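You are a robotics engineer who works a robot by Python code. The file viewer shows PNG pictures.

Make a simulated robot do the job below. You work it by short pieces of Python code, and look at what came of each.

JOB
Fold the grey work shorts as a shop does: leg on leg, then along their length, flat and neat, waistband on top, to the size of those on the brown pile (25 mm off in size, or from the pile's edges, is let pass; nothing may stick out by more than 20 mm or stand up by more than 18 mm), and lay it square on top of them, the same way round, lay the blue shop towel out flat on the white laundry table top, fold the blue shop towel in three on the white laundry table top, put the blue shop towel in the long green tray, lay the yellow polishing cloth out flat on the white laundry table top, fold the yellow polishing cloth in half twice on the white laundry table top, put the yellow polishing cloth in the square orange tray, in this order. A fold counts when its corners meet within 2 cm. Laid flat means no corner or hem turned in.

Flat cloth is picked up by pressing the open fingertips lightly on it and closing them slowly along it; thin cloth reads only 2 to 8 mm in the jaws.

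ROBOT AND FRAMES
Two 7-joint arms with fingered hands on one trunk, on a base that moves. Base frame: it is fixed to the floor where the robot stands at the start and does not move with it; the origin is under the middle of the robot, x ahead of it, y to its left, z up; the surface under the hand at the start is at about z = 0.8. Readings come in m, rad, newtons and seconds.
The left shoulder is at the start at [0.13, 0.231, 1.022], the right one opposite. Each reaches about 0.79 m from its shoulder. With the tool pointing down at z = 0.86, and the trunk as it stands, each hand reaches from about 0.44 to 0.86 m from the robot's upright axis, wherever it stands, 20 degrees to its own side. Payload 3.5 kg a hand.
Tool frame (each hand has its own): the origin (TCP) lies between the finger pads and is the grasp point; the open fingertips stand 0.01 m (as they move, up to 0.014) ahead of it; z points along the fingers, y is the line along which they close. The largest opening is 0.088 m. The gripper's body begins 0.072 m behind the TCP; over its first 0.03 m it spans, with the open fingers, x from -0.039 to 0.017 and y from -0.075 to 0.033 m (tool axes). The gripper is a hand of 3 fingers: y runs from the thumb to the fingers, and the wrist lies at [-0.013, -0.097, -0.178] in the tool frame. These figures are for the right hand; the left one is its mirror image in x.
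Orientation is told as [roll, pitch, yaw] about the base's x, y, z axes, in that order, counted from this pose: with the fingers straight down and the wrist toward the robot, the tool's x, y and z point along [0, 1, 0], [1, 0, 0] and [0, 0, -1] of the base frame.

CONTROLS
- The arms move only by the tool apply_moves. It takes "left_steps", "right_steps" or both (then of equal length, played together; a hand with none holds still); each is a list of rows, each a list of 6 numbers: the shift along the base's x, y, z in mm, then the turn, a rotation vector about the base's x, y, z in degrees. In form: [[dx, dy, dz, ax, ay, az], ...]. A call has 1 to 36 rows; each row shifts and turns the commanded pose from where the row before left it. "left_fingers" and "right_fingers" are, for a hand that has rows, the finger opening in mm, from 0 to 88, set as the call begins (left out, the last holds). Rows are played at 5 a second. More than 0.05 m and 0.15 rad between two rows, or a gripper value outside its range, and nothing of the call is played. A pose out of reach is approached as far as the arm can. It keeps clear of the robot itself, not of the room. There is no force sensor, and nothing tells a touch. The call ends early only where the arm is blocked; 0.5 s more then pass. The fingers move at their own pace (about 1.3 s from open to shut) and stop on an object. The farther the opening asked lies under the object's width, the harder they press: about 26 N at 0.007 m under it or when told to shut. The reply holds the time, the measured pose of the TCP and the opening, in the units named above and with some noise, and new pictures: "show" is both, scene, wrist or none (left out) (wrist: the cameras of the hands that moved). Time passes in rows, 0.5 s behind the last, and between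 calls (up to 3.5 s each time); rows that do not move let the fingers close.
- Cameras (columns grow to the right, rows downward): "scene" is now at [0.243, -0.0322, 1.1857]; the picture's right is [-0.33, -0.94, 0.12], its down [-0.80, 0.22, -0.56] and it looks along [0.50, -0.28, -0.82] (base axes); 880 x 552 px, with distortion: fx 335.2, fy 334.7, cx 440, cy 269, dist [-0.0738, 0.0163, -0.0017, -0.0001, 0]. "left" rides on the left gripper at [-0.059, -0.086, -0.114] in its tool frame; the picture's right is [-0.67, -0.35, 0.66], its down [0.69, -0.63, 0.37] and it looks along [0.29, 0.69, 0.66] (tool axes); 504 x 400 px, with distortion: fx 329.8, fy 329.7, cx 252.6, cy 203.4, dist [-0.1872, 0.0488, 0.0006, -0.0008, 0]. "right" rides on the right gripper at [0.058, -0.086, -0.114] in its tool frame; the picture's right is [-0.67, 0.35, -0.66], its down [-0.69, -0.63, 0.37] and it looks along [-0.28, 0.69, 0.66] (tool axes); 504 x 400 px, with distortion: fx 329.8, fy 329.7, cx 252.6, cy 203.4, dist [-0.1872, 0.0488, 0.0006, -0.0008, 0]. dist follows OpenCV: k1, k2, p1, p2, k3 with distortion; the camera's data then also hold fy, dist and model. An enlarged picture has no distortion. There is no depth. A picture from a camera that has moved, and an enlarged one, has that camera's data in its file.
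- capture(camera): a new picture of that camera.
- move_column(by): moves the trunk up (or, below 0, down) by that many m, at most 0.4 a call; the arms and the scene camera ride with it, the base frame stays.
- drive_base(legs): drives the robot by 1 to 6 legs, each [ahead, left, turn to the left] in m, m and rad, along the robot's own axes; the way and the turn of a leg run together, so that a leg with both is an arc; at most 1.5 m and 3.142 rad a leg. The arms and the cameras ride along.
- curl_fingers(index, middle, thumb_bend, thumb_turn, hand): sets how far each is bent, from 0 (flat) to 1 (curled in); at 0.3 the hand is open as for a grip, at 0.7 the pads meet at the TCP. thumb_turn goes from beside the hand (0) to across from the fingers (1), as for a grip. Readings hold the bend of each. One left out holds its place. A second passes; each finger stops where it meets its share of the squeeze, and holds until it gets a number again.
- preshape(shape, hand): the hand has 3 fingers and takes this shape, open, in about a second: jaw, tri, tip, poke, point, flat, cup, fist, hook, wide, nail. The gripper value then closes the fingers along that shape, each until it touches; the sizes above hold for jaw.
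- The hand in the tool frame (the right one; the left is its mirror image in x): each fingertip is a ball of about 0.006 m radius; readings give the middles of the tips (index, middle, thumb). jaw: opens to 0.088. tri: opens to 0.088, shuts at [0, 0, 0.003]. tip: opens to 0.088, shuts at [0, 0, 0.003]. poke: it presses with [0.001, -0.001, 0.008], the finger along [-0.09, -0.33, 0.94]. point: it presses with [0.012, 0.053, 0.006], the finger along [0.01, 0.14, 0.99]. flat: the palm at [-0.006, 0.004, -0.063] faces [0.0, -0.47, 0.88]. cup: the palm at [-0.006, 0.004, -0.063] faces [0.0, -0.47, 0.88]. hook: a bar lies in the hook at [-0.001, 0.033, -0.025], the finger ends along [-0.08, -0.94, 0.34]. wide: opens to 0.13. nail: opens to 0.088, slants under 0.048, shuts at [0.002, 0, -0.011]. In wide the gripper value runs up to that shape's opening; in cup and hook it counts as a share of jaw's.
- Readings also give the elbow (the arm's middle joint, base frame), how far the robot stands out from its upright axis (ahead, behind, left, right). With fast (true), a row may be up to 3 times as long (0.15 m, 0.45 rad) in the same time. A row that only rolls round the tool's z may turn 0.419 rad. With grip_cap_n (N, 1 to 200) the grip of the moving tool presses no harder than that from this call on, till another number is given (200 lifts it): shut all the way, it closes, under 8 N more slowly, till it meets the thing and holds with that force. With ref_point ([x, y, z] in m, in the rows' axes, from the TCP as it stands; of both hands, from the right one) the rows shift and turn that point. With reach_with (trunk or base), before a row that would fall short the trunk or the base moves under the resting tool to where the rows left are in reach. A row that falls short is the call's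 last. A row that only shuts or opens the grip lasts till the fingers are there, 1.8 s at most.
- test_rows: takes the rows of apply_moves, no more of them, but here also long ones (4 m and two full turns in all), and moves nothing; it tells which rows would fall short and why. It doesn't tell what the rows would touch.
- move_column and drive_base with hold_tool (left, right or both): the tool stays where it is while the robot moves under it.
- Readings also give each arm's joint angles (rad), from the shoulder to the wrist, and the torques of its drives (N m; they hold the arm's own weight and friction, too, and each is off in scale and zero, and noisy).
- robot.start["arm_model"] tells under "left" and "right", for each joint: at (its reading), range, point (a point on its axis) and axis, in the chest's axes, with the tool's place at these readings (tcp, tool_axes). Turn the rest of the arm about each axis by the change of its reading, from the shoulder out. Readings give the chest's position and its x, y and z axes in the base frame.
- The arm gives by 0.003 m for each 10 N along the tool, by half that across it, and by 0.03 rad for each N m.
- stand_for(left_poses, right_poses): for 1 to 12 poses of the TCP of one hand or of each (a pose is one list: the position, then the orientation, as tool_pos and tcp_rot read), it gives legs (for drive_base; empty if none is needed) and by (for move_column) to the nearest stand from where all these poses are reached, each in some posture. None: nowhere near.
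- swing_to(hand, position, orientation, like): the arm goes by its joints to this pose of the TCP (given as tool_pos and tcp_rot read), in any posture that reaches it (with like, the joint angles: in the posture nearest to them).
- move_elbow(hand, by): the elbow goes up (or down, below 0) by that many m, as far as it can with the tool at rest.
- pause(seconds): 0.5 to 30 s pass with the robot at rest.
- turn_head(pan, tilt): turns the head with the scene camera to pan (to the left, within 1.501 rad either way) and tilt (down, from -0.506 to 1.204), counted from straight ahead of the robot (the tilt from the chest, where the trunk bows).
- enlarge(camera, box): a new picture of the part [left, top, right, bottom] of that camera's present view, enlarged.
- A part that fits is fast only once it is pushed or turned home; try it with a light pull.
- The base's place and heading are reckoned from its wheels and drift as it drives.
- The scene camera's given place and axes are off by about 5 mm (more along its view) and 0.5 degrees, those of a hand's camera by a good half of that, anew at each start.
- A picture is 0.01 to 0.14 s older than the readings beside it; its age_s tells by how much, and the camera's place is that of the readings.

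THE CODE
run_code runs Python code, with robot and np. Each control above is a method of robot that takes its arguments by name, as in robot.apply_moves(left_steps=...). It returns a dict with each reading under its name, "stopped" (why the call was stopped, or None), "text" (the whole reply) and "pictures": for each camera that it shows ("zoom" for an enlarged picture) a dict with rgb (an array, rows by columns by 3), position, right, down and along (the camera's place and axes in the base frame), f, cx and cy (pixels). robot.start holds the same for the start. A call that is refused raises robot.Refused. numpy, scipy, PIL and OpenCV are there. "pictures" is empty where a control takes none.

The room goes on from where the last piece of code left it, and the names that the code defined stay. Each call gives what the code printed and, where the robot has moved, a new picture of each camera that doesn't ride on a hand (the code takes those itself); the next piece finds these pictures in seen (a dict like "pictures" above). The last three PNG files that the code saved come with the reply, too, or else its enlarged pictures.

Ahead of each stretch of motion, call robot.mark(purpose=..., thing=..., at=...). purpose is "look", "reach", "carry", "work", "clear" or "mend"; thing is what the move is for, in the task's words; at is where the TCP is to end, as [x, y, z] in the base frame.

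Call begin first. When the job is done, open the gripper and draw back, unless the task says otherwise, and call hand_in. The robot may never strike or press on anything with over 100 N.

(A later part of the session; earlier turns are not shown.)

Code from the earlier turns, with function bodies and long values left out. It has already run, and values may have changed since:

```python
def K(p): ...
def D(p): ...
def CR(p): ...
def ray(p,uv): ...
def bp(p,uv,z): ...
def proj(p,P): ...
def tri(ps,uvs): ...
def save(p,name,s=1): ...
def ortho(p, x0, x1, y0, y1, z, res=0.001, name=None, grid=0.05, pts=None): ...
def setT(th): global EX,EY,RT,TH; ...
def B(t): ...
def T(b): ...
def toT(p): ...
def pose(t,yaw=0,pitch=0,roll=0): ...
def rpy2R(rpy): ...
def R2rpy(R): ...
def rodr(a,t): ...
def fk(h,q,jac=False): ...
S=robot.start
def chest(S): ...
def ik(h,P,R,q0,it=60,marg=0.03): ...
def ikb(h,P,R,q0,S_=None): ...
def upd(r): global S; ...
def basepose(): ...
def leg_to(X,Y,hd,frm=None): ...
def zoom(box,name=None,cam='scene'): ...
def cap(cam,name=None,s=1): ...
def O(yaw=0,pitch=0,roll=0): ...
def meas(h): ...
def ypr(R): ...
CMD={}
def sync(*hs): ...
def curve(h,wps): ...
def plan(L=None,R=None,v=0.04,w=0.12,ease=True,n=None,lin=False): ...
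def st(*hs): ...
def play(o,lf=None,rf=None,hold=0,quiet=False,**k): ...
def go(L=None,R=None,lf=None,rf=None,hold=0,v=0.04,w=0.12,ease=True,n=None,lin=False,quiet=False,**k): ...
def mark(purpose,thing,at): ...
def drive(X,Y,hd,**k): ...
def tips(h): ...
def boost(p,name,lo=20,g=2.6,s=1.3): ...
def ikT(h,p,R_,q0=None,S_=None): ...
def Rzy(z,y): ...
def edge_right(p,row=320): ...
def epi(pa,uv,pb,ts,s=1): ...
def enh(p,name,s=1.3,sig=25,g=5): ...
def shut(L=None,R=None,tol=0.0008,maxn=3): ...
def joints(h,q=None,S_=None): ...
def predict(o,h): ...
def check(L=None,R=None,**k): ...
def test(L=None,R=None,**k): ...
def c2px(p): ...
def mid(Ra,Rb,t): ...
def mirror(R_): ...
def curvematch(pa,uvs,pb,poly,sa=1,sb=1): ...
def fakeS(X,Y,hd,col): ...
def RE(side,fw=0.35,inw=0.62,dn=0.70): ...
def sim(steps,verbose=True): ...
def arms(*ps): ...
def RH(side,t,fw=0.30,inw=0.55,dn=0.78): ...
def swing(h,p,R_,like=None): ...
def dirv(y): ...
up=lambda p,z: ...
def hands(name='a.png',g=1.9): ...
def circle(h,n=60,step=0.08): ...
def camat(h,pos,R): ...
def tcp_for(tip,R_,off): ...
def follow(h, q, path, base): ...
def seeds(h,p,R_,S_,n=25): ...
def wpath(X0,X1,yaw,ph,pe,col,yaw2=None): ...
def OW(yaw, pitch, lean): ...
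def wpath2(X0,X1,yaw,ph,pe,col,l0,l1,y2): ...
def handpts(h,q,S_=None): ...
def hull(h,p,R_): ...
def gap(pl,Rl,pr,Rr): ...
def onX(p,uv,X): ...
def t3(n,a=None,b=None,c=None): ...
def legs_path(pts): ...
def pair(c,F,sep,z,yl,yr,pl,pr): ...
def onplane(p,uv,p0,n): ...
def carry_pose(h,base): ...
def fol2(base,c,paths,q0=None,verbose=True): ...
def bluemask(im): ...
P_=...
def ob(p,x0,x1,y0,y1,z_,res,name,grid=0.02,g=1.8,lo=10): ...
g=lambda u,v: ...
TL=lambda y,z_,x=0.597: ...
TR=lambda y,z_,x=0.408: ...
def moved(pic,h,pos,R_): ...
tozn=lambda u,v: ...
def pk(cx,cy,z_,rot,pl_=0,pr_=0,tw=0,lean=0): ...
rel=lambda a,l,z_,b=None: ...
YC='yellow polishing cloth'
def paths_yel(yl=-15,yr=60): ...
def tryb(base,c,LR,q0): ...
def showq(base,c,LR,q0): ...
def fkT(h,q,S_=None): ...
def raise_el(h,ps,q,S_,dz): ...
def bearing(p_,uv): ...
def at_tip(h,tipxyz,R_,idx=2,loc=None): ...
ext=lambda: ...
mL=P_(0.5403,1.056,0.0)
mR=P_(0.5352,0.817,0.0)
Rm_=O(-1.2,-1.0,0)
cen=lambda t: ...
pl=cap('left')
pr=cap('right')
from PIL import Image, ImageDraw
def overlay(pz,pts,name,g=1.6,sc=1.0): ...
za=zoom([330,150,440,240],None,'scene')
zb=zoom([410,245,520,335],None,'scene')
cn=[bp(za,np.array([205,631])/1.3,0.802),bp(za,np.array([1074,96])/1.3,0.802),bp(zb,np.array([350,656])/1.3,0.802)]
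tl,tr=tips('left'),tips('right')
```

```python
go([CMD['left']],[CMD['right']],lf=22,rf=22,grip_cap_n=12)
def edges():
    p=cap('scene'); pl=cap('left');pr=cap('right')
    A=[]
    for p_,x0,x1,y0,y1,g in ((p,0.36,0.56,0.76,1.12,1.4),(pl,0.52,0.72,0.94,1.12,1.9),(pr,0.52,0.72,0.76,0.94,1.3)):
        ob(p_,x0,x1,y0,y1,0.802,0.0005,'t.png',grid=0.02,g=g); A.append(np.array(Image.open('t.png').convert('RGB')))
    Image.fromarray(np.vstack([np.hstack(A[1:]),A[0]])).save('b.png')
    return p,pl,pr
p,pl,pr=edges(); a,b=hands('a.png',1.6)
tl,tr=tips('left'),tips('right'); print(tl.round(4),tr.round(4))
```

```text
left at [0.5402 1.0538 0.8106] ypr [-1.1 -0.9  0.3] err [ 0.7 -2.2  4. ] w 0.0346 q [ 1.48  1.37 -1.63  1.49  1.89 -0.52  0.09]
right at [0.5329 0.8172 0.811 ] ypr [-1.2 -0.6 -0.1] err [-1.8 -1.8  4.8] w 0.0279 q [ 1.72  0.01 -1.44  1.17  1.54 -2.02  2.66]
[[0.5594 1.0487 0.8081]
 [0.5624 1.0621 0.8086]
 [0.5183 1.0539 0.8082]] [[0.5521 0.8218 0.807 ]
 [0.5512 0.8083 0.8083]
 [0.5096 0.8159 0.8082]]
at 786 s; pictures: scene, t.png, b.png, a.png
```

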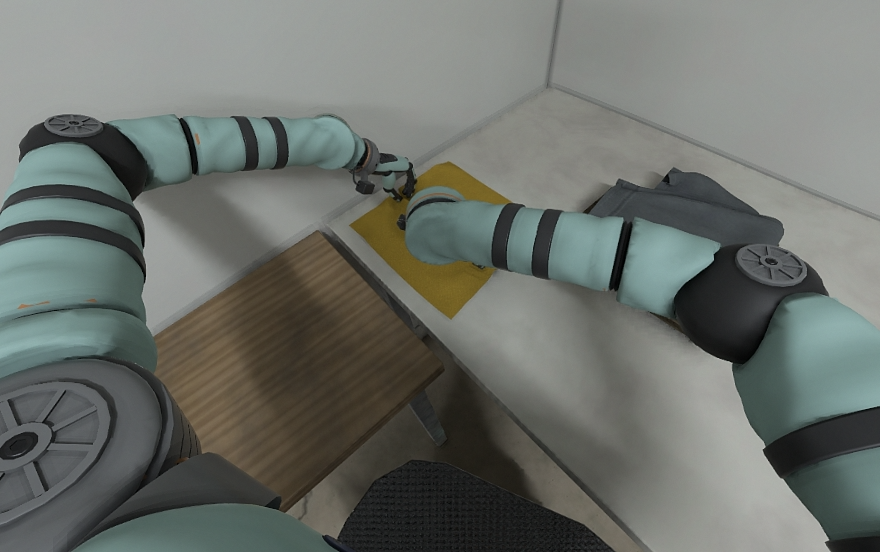

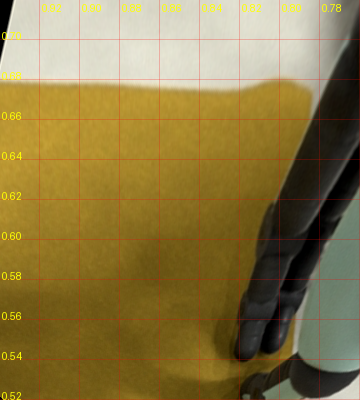

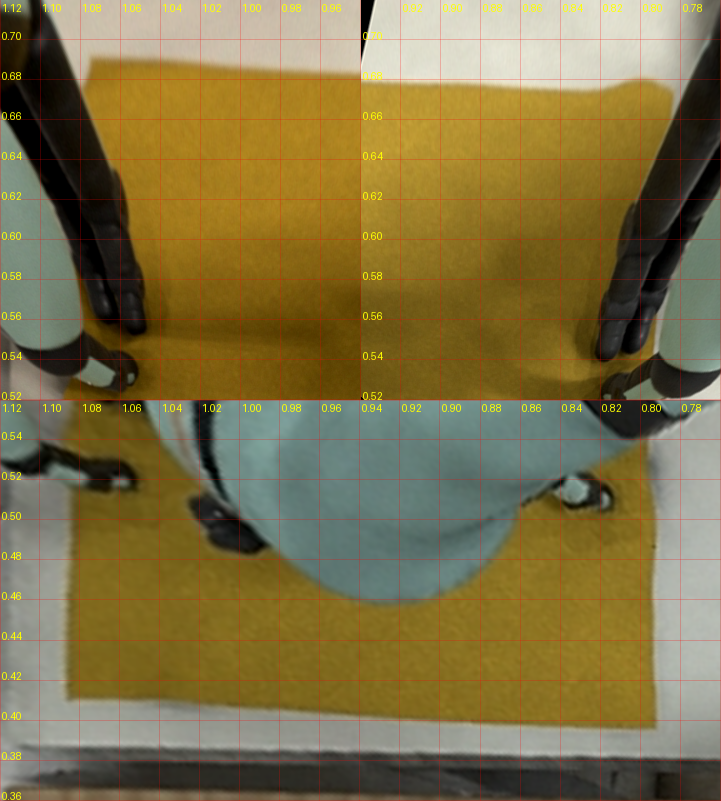

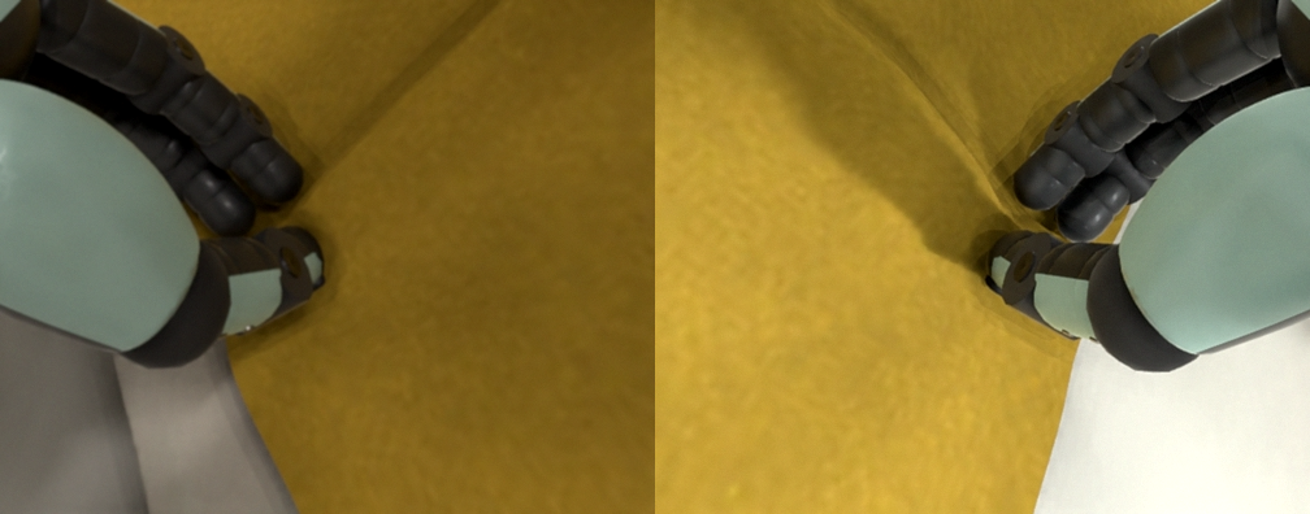

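```python
r=robot.capture(camera='scene'); print([k for k in r if k!='pictures'][:40])
if 'left_tool_pos' in r: upd(r)
st(); tl,tr=tips('left'),tips('right'); print(tl.round(4),tr.round(4)); print(S['left_fingertips'],S['right_fingertips'],S['left_bend'],S['right_bend'])
za=zoom([360,160,440,225],None,'scene'); overlay(za,tl,'a.png',sc=1.3)
zb=zoom([440,235,520,300],None,'scene'); overlay(zb,tr,'b.png',sc=1.3)
pl=cap('left');pr=cap('right'); boost({'rgb':np.hstack([pl['rgb'],pr['rgb']])},'c.png',5,1.6,1.5)
```

```text
['stopped', 'text', 'taken']
left at [0.5402 1.0538 0.8106] ypr [-1.1 -0.9  0.3] err [ 0.7 -2.2  4. ] w 0.0346 q [ 1.48  1.37 -1.63  1.49  1.89 -0.52  0.09]
right at [0.5329 0.8172 0.811 ] ypr [-1.2 -0.6 -0.1] err [-1.8 -1.8  4.8] w 0.0279 q [ 1.72  0.01 -1.44  1.17  1.54 -2.02  2.66]
[[0.5594 1.0487 0.8081]
 [0.5624 1.0621 0.8086]
 [0.5183 1.0539 0.8082]] [[0.5521 0.8218 0.807 ]
 [0.5512 0.8083 0.8083]
 [0.5096 0.8159 0.8082]]
[[-0.0048, 0.0193, 0.0028], [0.0087, 0.022, 0.0024], [-0.0003, -0.0219, 0.0021]] [[0.005, 0.019, 0.0042], [-0.0085, 0.0184, 0.0029], [-0.0018, -0.0233, 0.0025]] [0.58, 0.55, 0.54, 1.0] [0.58, 0.59, 0.56, 1.0]
at 786 s; pictures: a.png, b.png, c.png
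```

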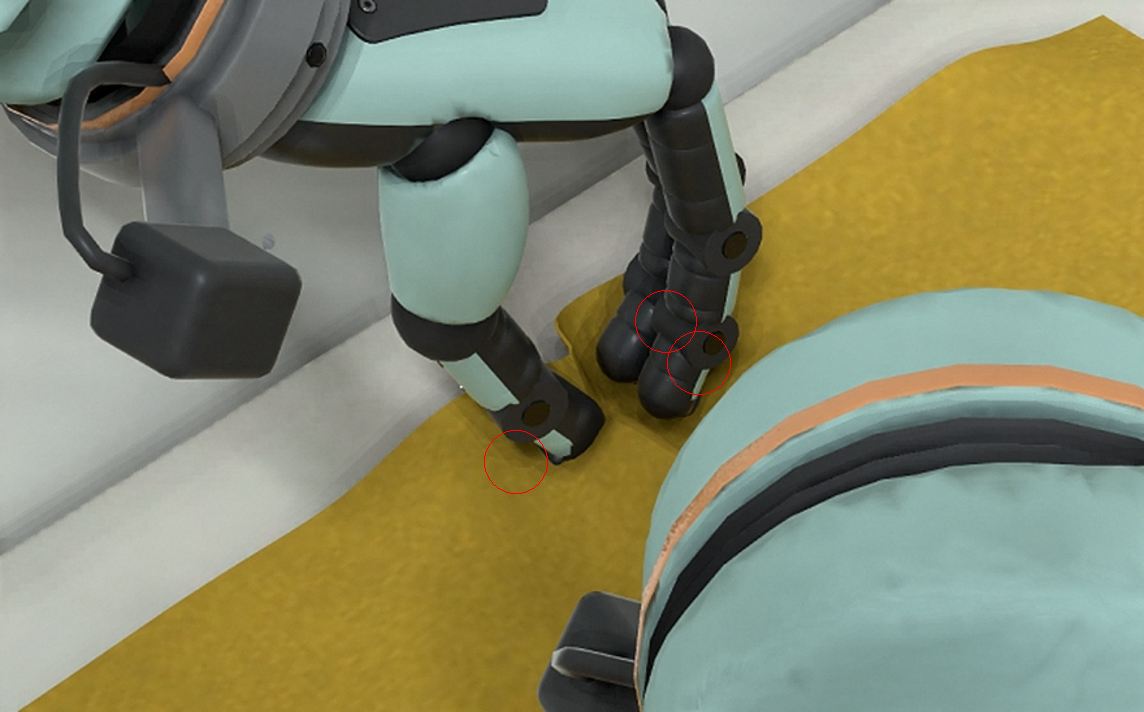

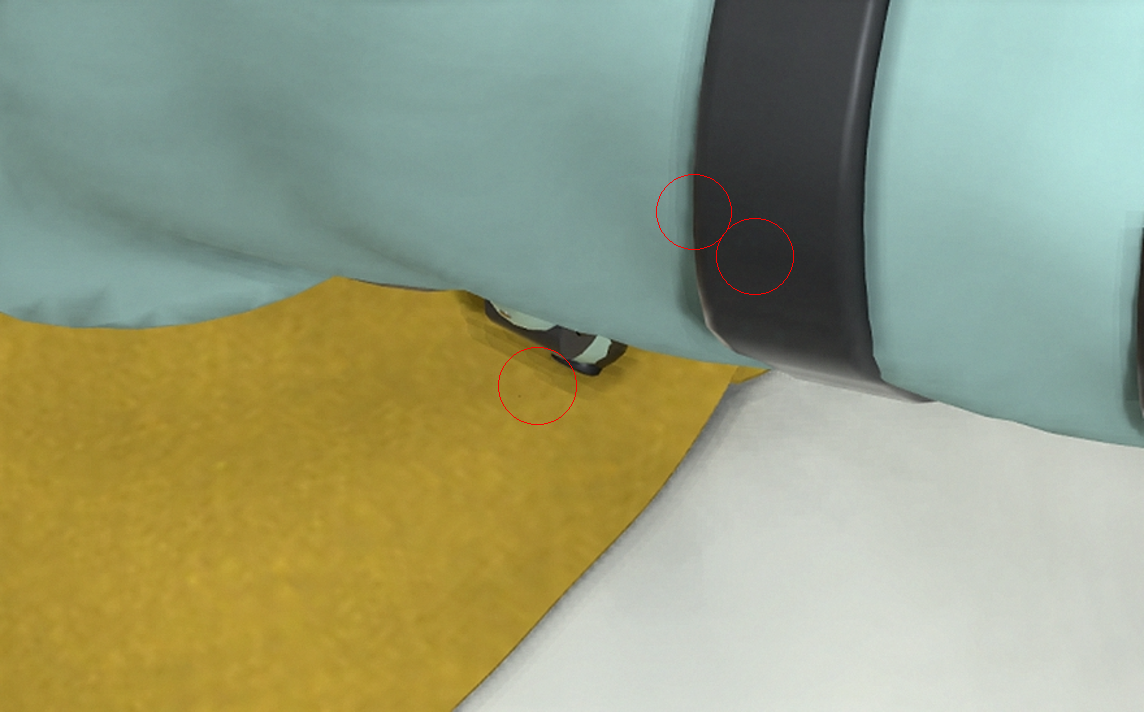

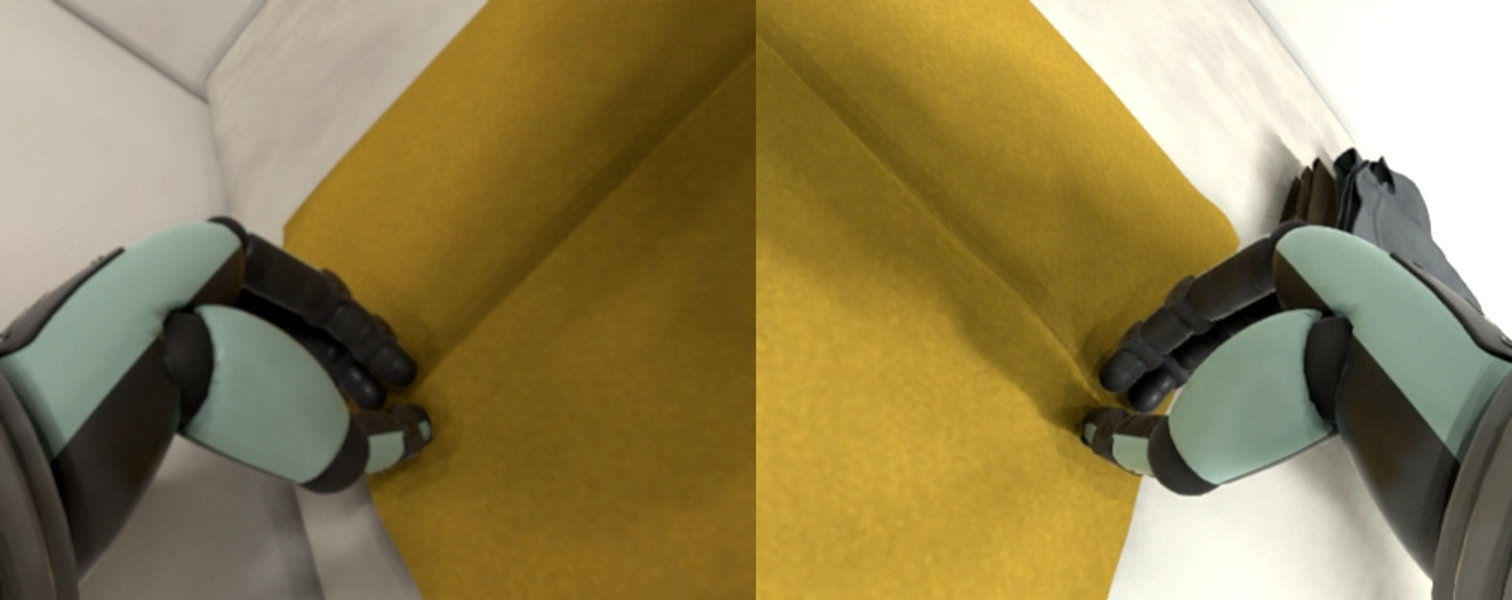

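```python
r=upd(robot.pause(seconds=0.5)); st(); tl,tr=tips('left'),tips('right'); print(tl.round(4),tr.round(4))
p,pl,pr=edges()
za=zoom([378,175,424,212],None,'scene'); overlay(za,tl,'a.png',g=2.0,sc=1.2)
z8=zoom([190,215,310,320],None,'right'); z9=zoom([194,215,314,320],None,'left'); boost({'rgb':np.hstack([z9['rgb'],z8['rgb']])},'c.png',5,2.0,1.4)
```

```text
left at [0.542  1.053  0.8099] ypr [-1.2 -1.2  0.2] err [ 2.5 -3.   3.3] w 0.0127 q [ 1.48  1.37 -1.63  1.5   1.88 -0.51  0.09]
right at [0.5357 0.8166 0.8107] ypr [-1.3 -1.2  0.2] err [ 1.  -2.4  4.5] w 0.0105 q [ 1.72  0.01 -1.45  1.18  1.54 -2.02  2.66]
[[0.5518 1.0474 0.8073]
 [0.5546 1.062  0.807 ]
 [0.5323 1.0527 0.8069]] [[0.5425 0.8218 0.8073]
 [0.5447 0.8073 0.808 ]
 [0.5235 0.8169 0.8083]]
at 786 s; pictures: scene, b.png, a.png, c.png
```

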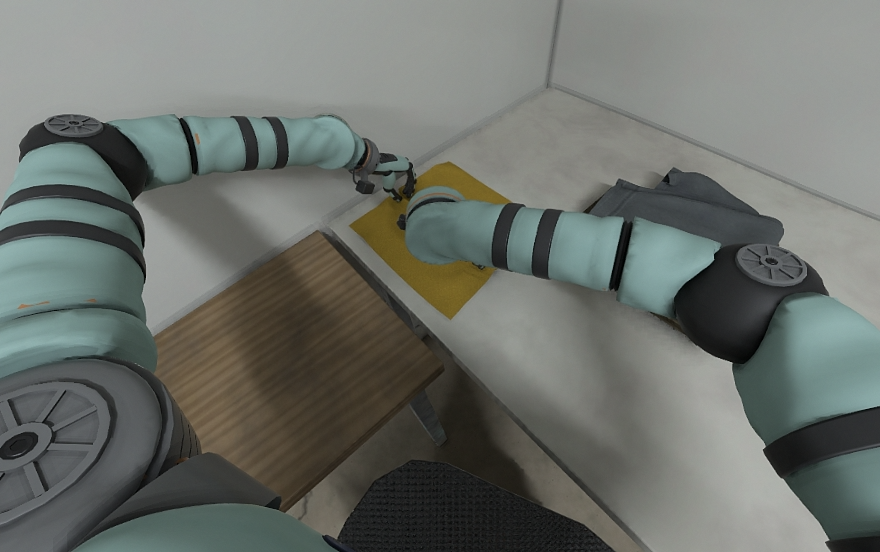

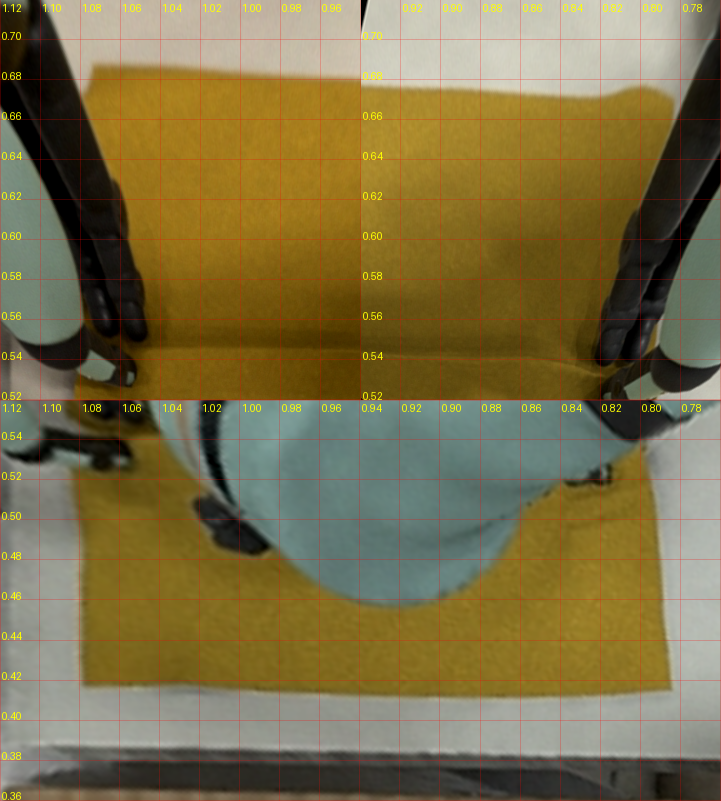

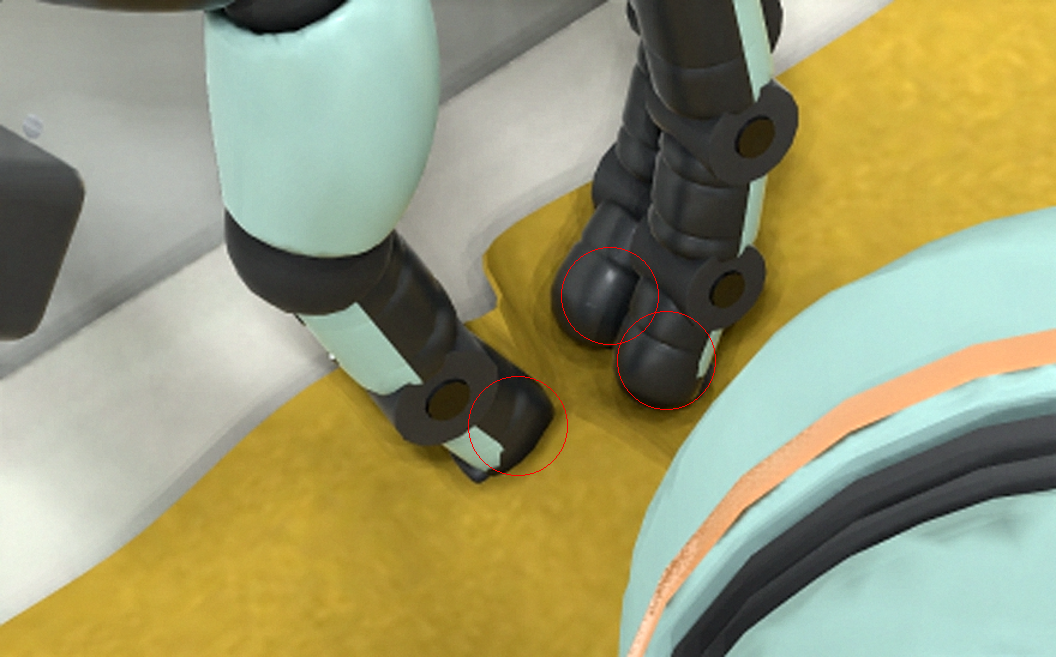

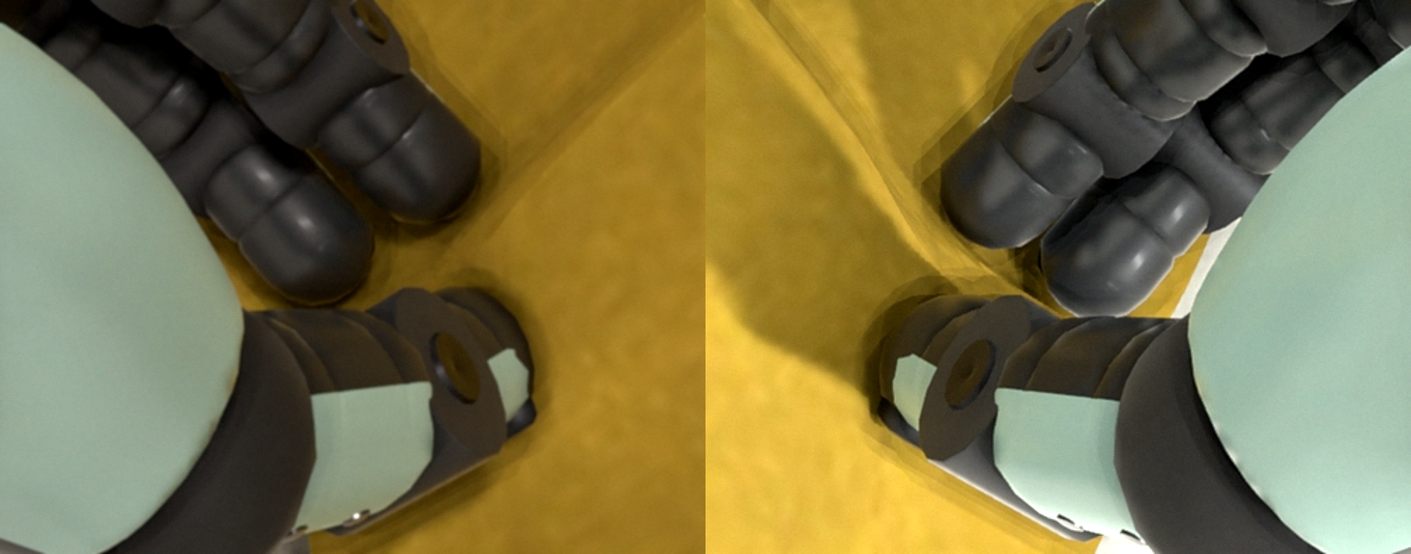

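```python
mark('mend',YC,P_(0.54,0.935,0.807))
Rm2=O(-1.2,1.0,0)
go([(CMD['left'][0]+[0,0,-0.0005],Rm2)],[(CMD['right'][0]+[0,0,-0.0005],Rm2)],lf=48,rf=48,n=2,hold=5)
tl,tr=tips('left'),tips('right'); print(tl.round(4),tr.round(4))
p,pl,pr=edges(); a,b=hands('a.png',1.6)
```

```text
left at [0.543  1.0531 0.8107] ypr [-1.1  0.2  0.2] err [ 3.5 -2.9  4.6] w 0.0354 q [ 1.49  1.36 -1.63  1.49  1.9  -0.55  0.1 ]
right at [0.5374 0.8159 0.8095] ypr [-1.4  0.2  0.1] err [ 2.7 -3.1  3.8] w 0.0364 q [ 1.71  0.02 -1.44  1.18  1.54 -2.01  2.64]
[[0.5679 1.0479 0.8077]
 [0.5695 1.0617 0.8075]
 [0.5264 1.0519 0.8092]] [[0.5615 0.8205 0.8063]
 [0.5627 0.8071 0.8073]
 [0.5222 0.8169 0.8087]]
at 789 s; pictures: scene, t.png, b.png, a.png
```

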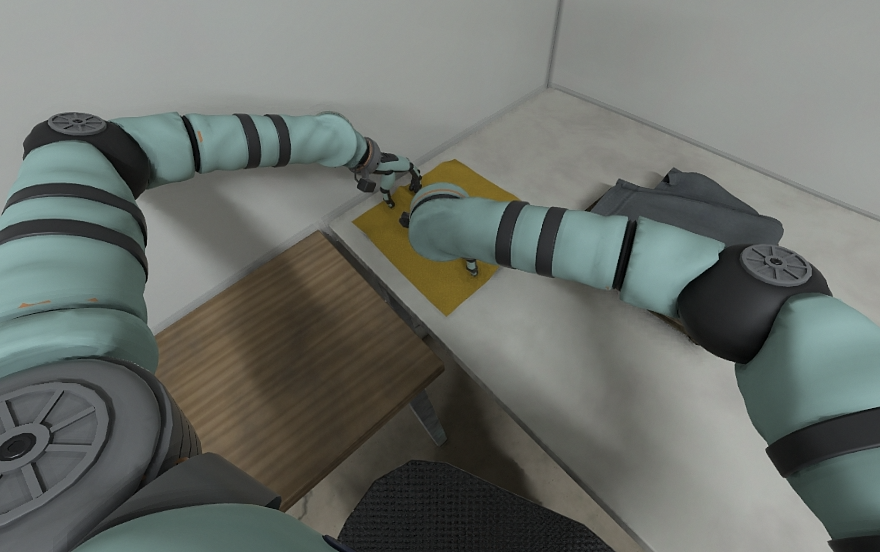

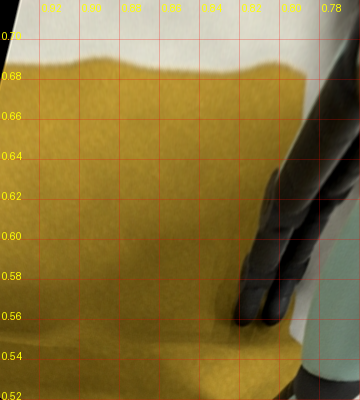

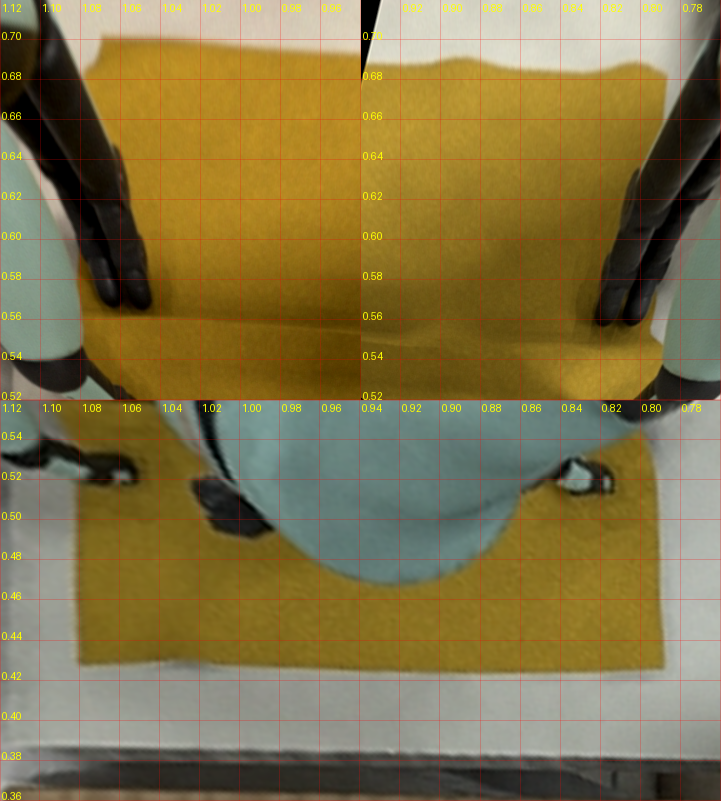

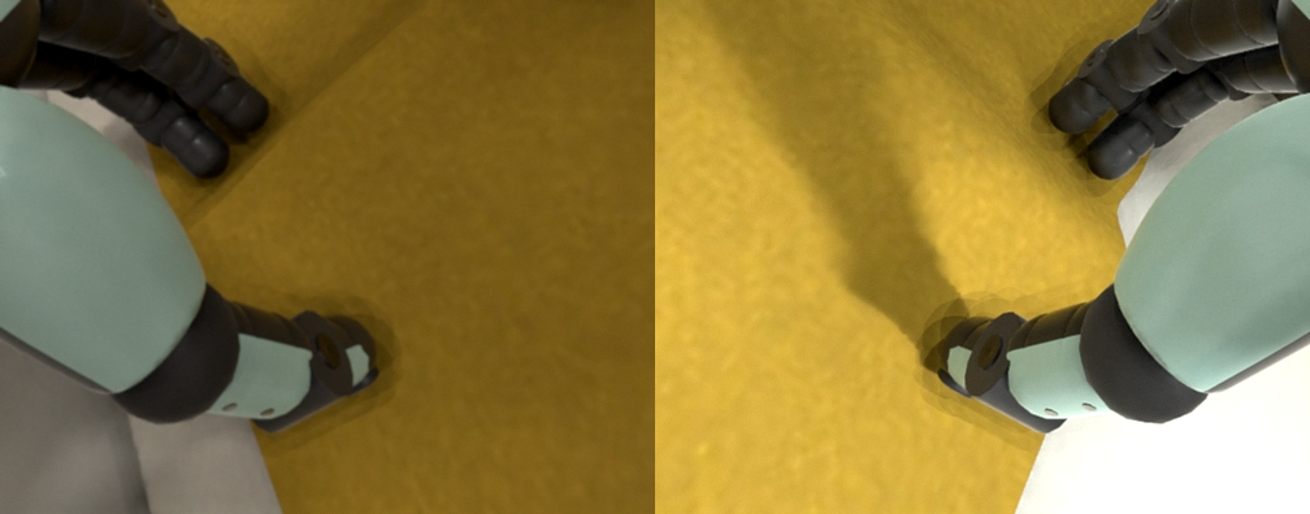

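```python
r=upd(robot.pause(seconds=0.5)); st(); tl,tr=tips('left'),tips('right'); print(tl.round(4),tr.round(4))
p,pl,pr=edges()
za=zoom([365,165,435,220],None,'scene'); overlay(za,tl,'a.png',g=2.0,sc=1.2)
boost({'rgb':np.hstack([pl['rgb'],pr['rgb']])},'c.png',5,1.6,1.5)
```

```text
left at [0.5414 1.0537 0.8102] ypr [-1.1  0.3  0.3] err [ 1.9 -2.3  4.1] w 0.0478 q [ 1.49  1.36 -1.64  1.49  1.9  -0.55  0.1 ]
right at [0.5352 0.8161 0.8095] ypr [-1.3  0.2  0. ] err [ 0.5 -2.9  3.8] w 0.0483 q [ 1.71  0.02 -1.44  1.17  1.54 -2.01  2.64]
[[0.5729 1.0478 0.8069]
 [0.5711 1.0622 0.8069]
 [0.5101 1.0541 0.8079]] [[0.5676 0.8203 0.8054]
 [0.564  0.8067 0.8071]
 [0.5042 0.816  0.8073]]
at 789 s; pictures: scene, b.png, a.png, c.png
```

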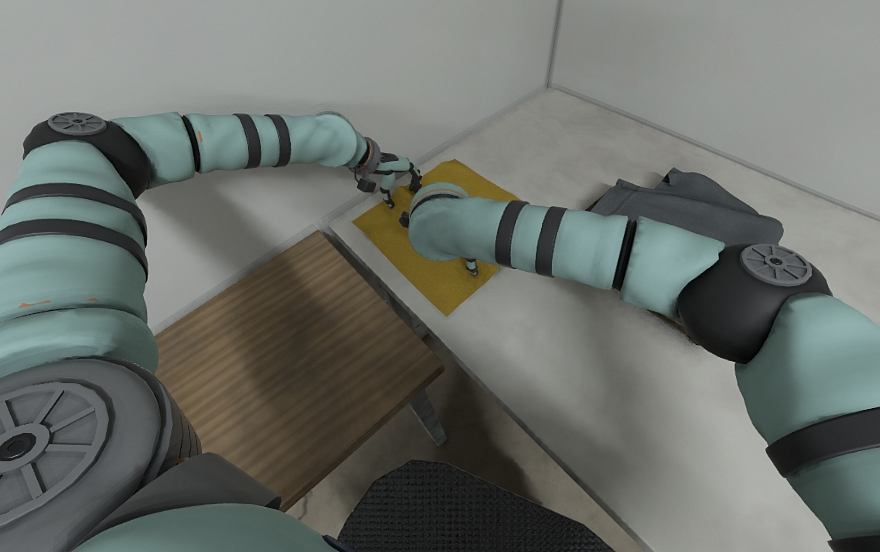

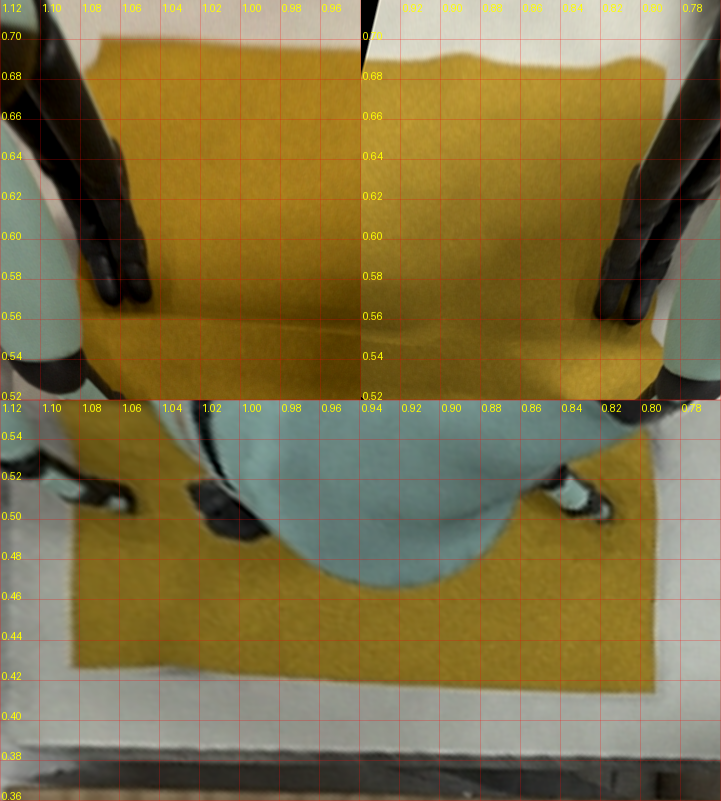

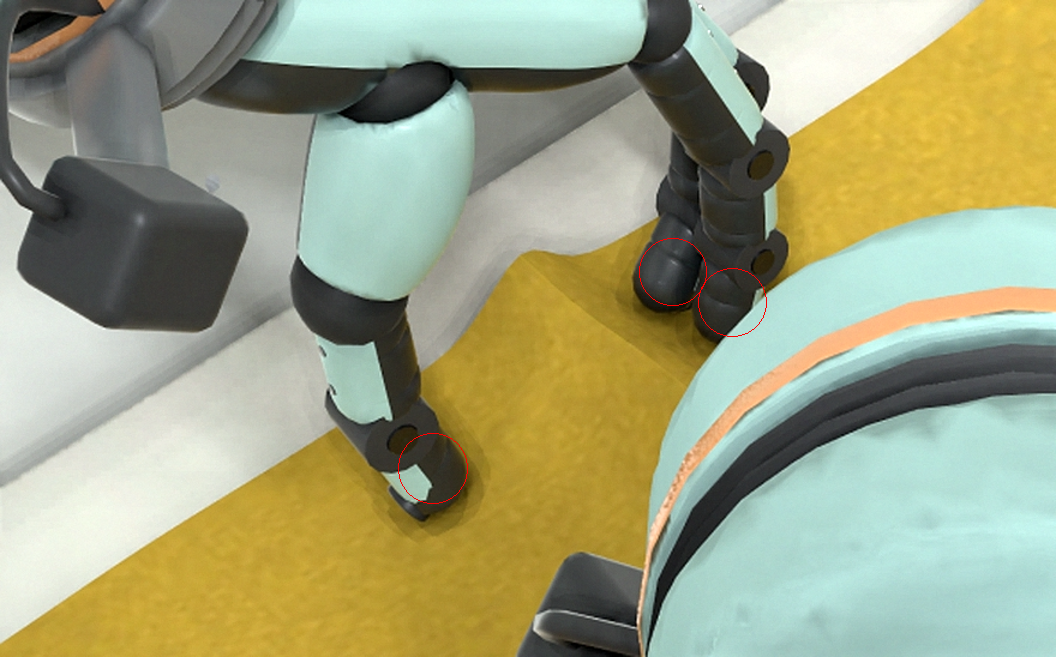

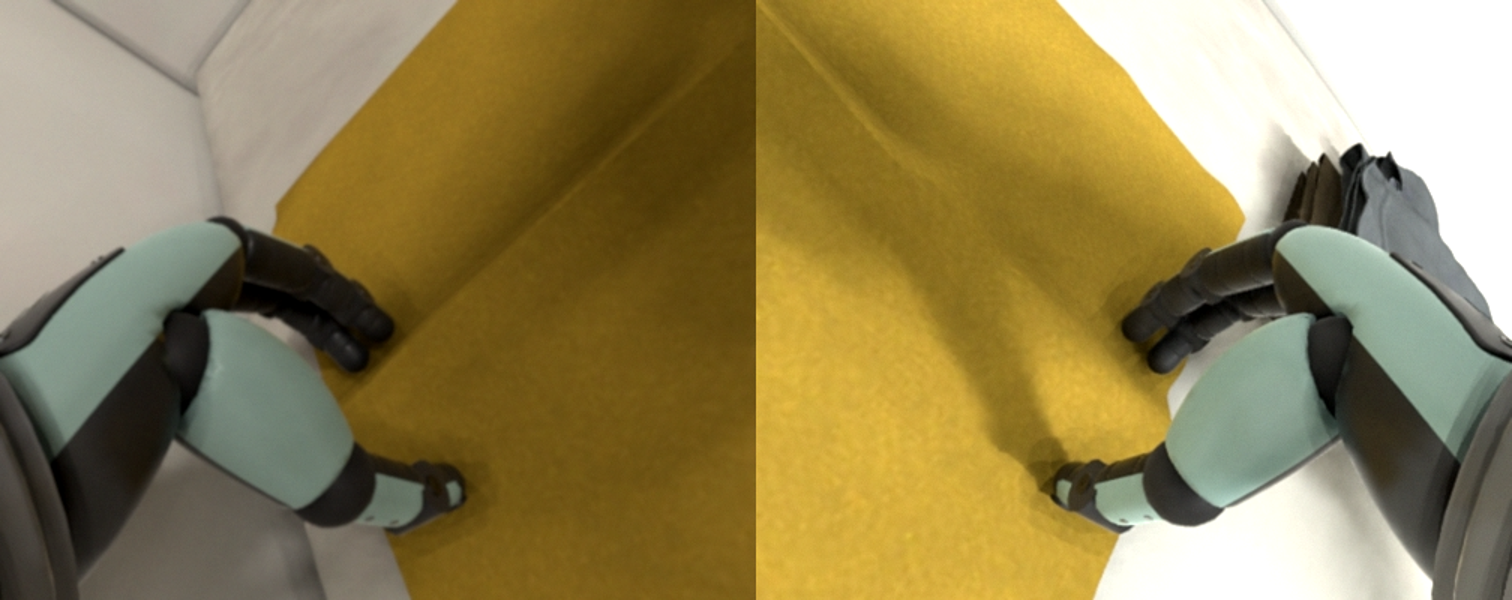

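```python
Rm3=O(-3.0,0.3,0)
cL=P_(0.5635-0.0015,1.056,0); cR=P_(0.5505-0.0005,0.818,0)
mark('mend',YC,P_(0.557,0.935,0.807))
L=[(P_(0.541,1.056,0.822),Rm3),(cL+[0,0,0.824],Rm3),(cL+[0,0,0.8042],Rm3)]
R=[(P_(0.536,0.819,0.822),Rm3),(cR+[0,0,0.824],Rm3),(cR+[0,0,0.8040],Rm3)]
go(L,R,n=6,hold=1,v=0.012)
tl,tr=tips('left'),tips('right'); print(tl.round(4),tr.round(4)); print(cen(tl).round(4),cen(tr).round(4))
def yel_edge(p_,Y,xs,zz=0.802):
    P=np.c_[xs,np.full(len(xs),Y),np.full(len(xs),zz)]; uv=np.array([proj(p_,x) for x in P]); from scipy.ndimage import map_coordinates as mc
    c=np.array([mc(p_['rgb'][...,k].astype(float),[uv[:,1],uv[:,0]],order=1) for k in range(3)]).T
    s=(c[:,0]-c[:,2])/(c[:,0]+1); th=(np.median(s[:6])+np.median(s[-6:]))/2
    i=np.argmax(s<th); return float(xs[i])
def legs_():
    p,pl,pr=edges(); tl,tr=tips('left'),tips('right')
    nl=yel_edge(p,1.055,np.arange(0.475,0.388,-0.0005)); nr=yel_edge(p,0.825,np.arange(0.47,0.384,-0.0005))
    fl=yel_edge(pl,1.045,np.arange(0.63,0.73,0.0005)); fr=yel_edge(pr,0.835,np.arange(0.62,0.72,0.0005))+0.001
    print('edges L %.4f %.4f R %.4f %.4f'%(nl,fl,nr,fr),' legs near/far L %.1f %.1f  R %.1f %.1f'%tuple(1000*np.array([tl[2,0]-nl,fl-tl[:2,0].mean(),tr[2,0]-nr,fr-tr[:2,0].mean()])))
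    return p,pl,pr
p,pl,pr=legs_()
```

```text
left at [0.5618 1.0517 0.8103] ypr [-3.  -0.2  0.5] err [-0.2 -4.3  6.1] w 0.0481 q [ 1.5   1.3  -1.63  1.39  1.99 -0.57 -0.01]
right at [0.5513 0.8154 0.8102] ypr [-3.  -0.2  0.1] err [ 1.3 -2.6  6.2] w 0.0478 q [ 1.71  0.02 -1.43  1.13  1.53 -2.    2.62]
[[0.5909 1.0448 0.8082]
 [0.5932 1.059  0.8073]
 [0.5309 1.0543 0.8083]] [[0.5816 0.8188 0.8075]
 [0.5809 0.8047 0.8073]
 [0.5203 0.8163 0.8078]]
[0.5615 1.0531 0.808 ] [0.5508 0.814  0.8076]
edges L 0.4260 0.7040 R 0.4140 0.6935  legs near/far L 104.9 112.0  R 106.3 112.2
at 791 s; pictures: scene, t.png, b.png
```

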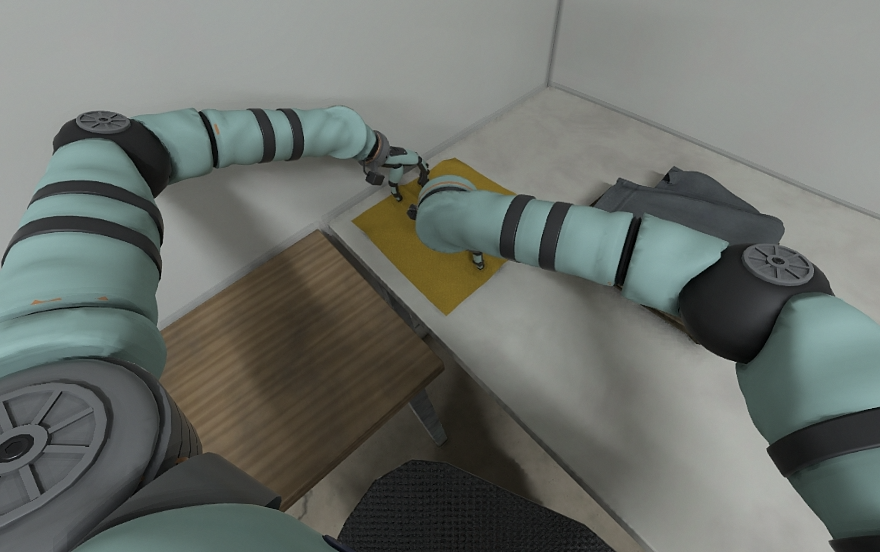

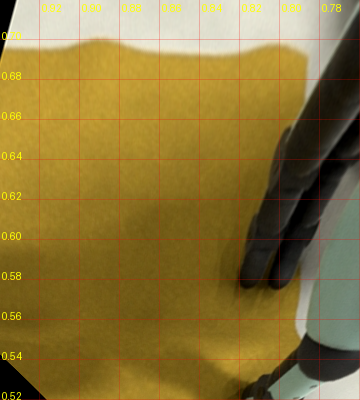

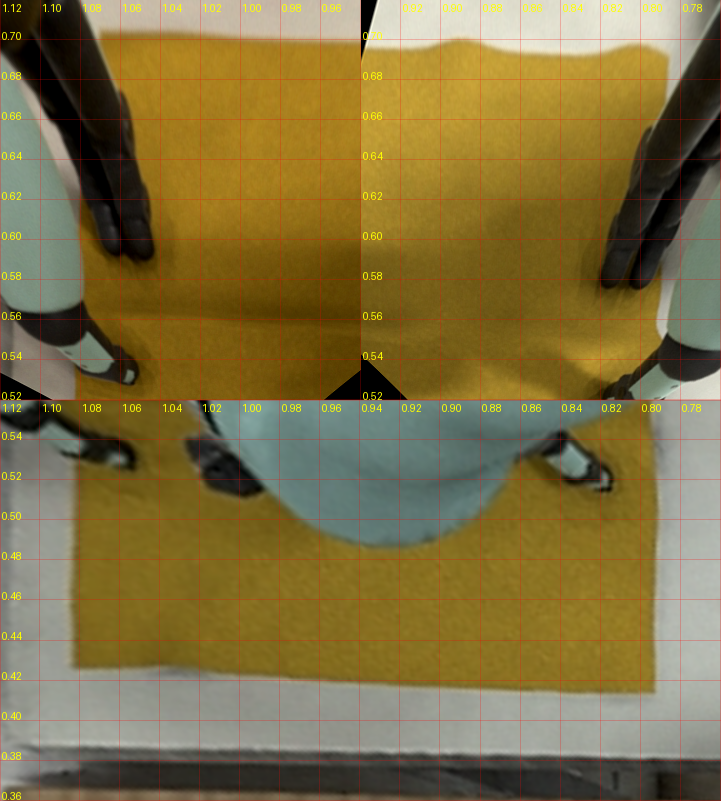

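```python
mark('work',YC,P_(0.557,0.935,0.807))
go([CMD['left']],[CMD['right']],lf=36,rf=36,hold=5,quiet=True); r=upd(robot.pause(seconds=1.0)); st()
print(tips('left').round(4),tips('right').round(4))
p,pl,pr=legs_()
```

```text
left at [0.5641 1.0515 0.8095] ypr [-2.9 -0.1  0.3] err [ 2.1 -4.5  5.3] w 0.0234 q [ 1.5   1.3  -1.62  1.39  2.   -0.57 -0.01]
right at [0.5517 0.8166 0.8093] ypr [-3.  -0.1  0.1] err [ 1.7 -1.4  5.3] w 0.0218 q [ 1.71  0.02 -1.43  1.13  1.53 -2.    2.62]
[[0.5788 1.0469 0.8068]
 [0.5833 1.0594 0.8065]
 [0.5489 1.0528 0.8073]] [[0.5675 0.8208 0.8065]
 [0.5675 0.8071 0.806 ]
 [0.5378 0.8172 0.8077]]
edges L 0.4385 0.6915 R 0.4295 0.6785  legs near/far L 110.4 110.5  R 108.3 111.0
at 794 s; pictures: scene, t.png, b.png
```

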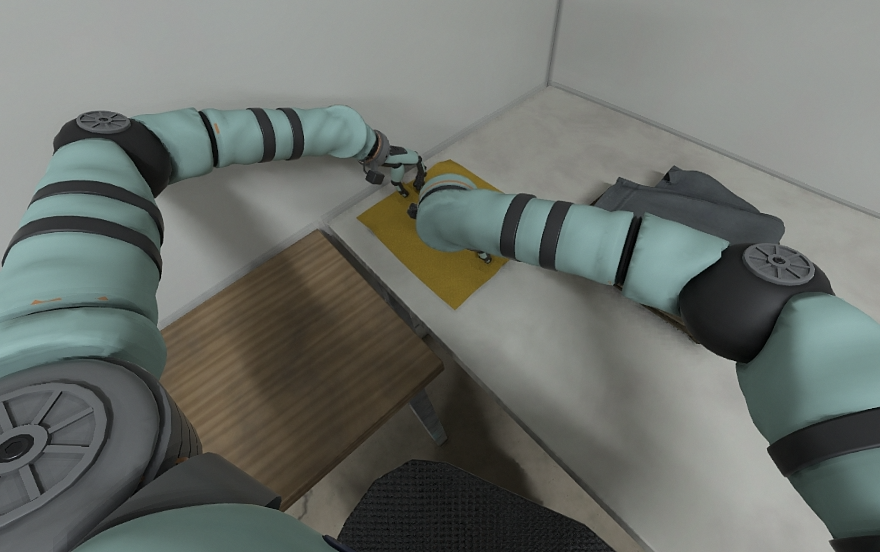

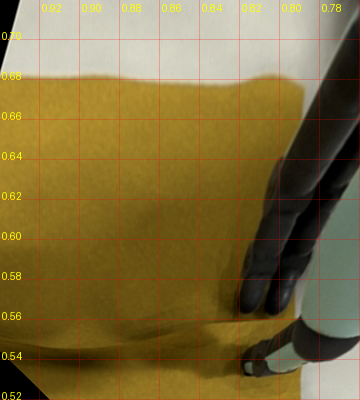

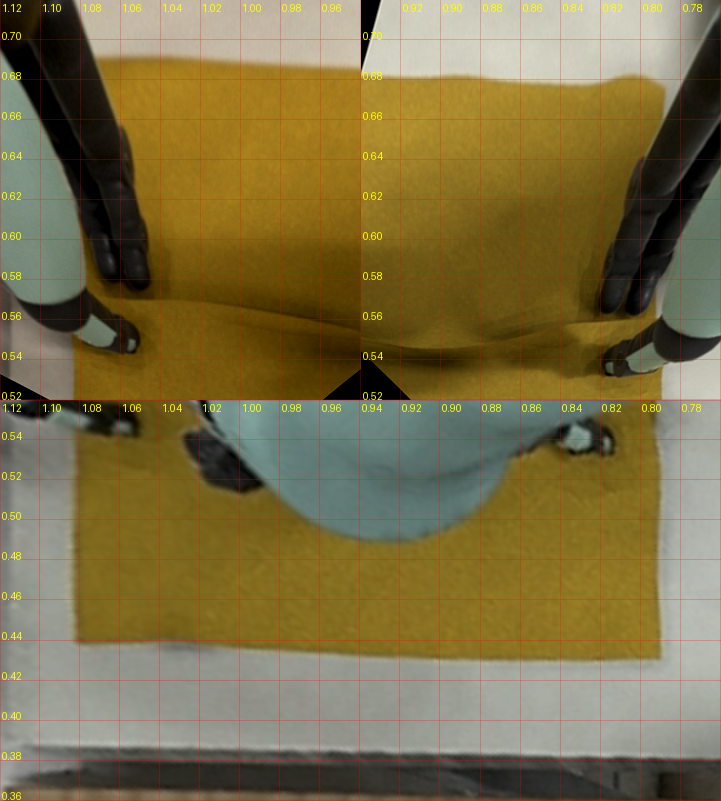

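```python
a,b=hands('a.png',1.8)
za=zoom([385,170,431,207],None,'scene'); overlay(za,tips('left'),'b.png',g=2.0,sc=1.2)
boost({'rgb':np.hstack([pl['rgb'],pr['rgb']])},'c.png',5,1.6,1.5)
```

```text
at 794 s; pictures: a.png, b.png, c.png
```

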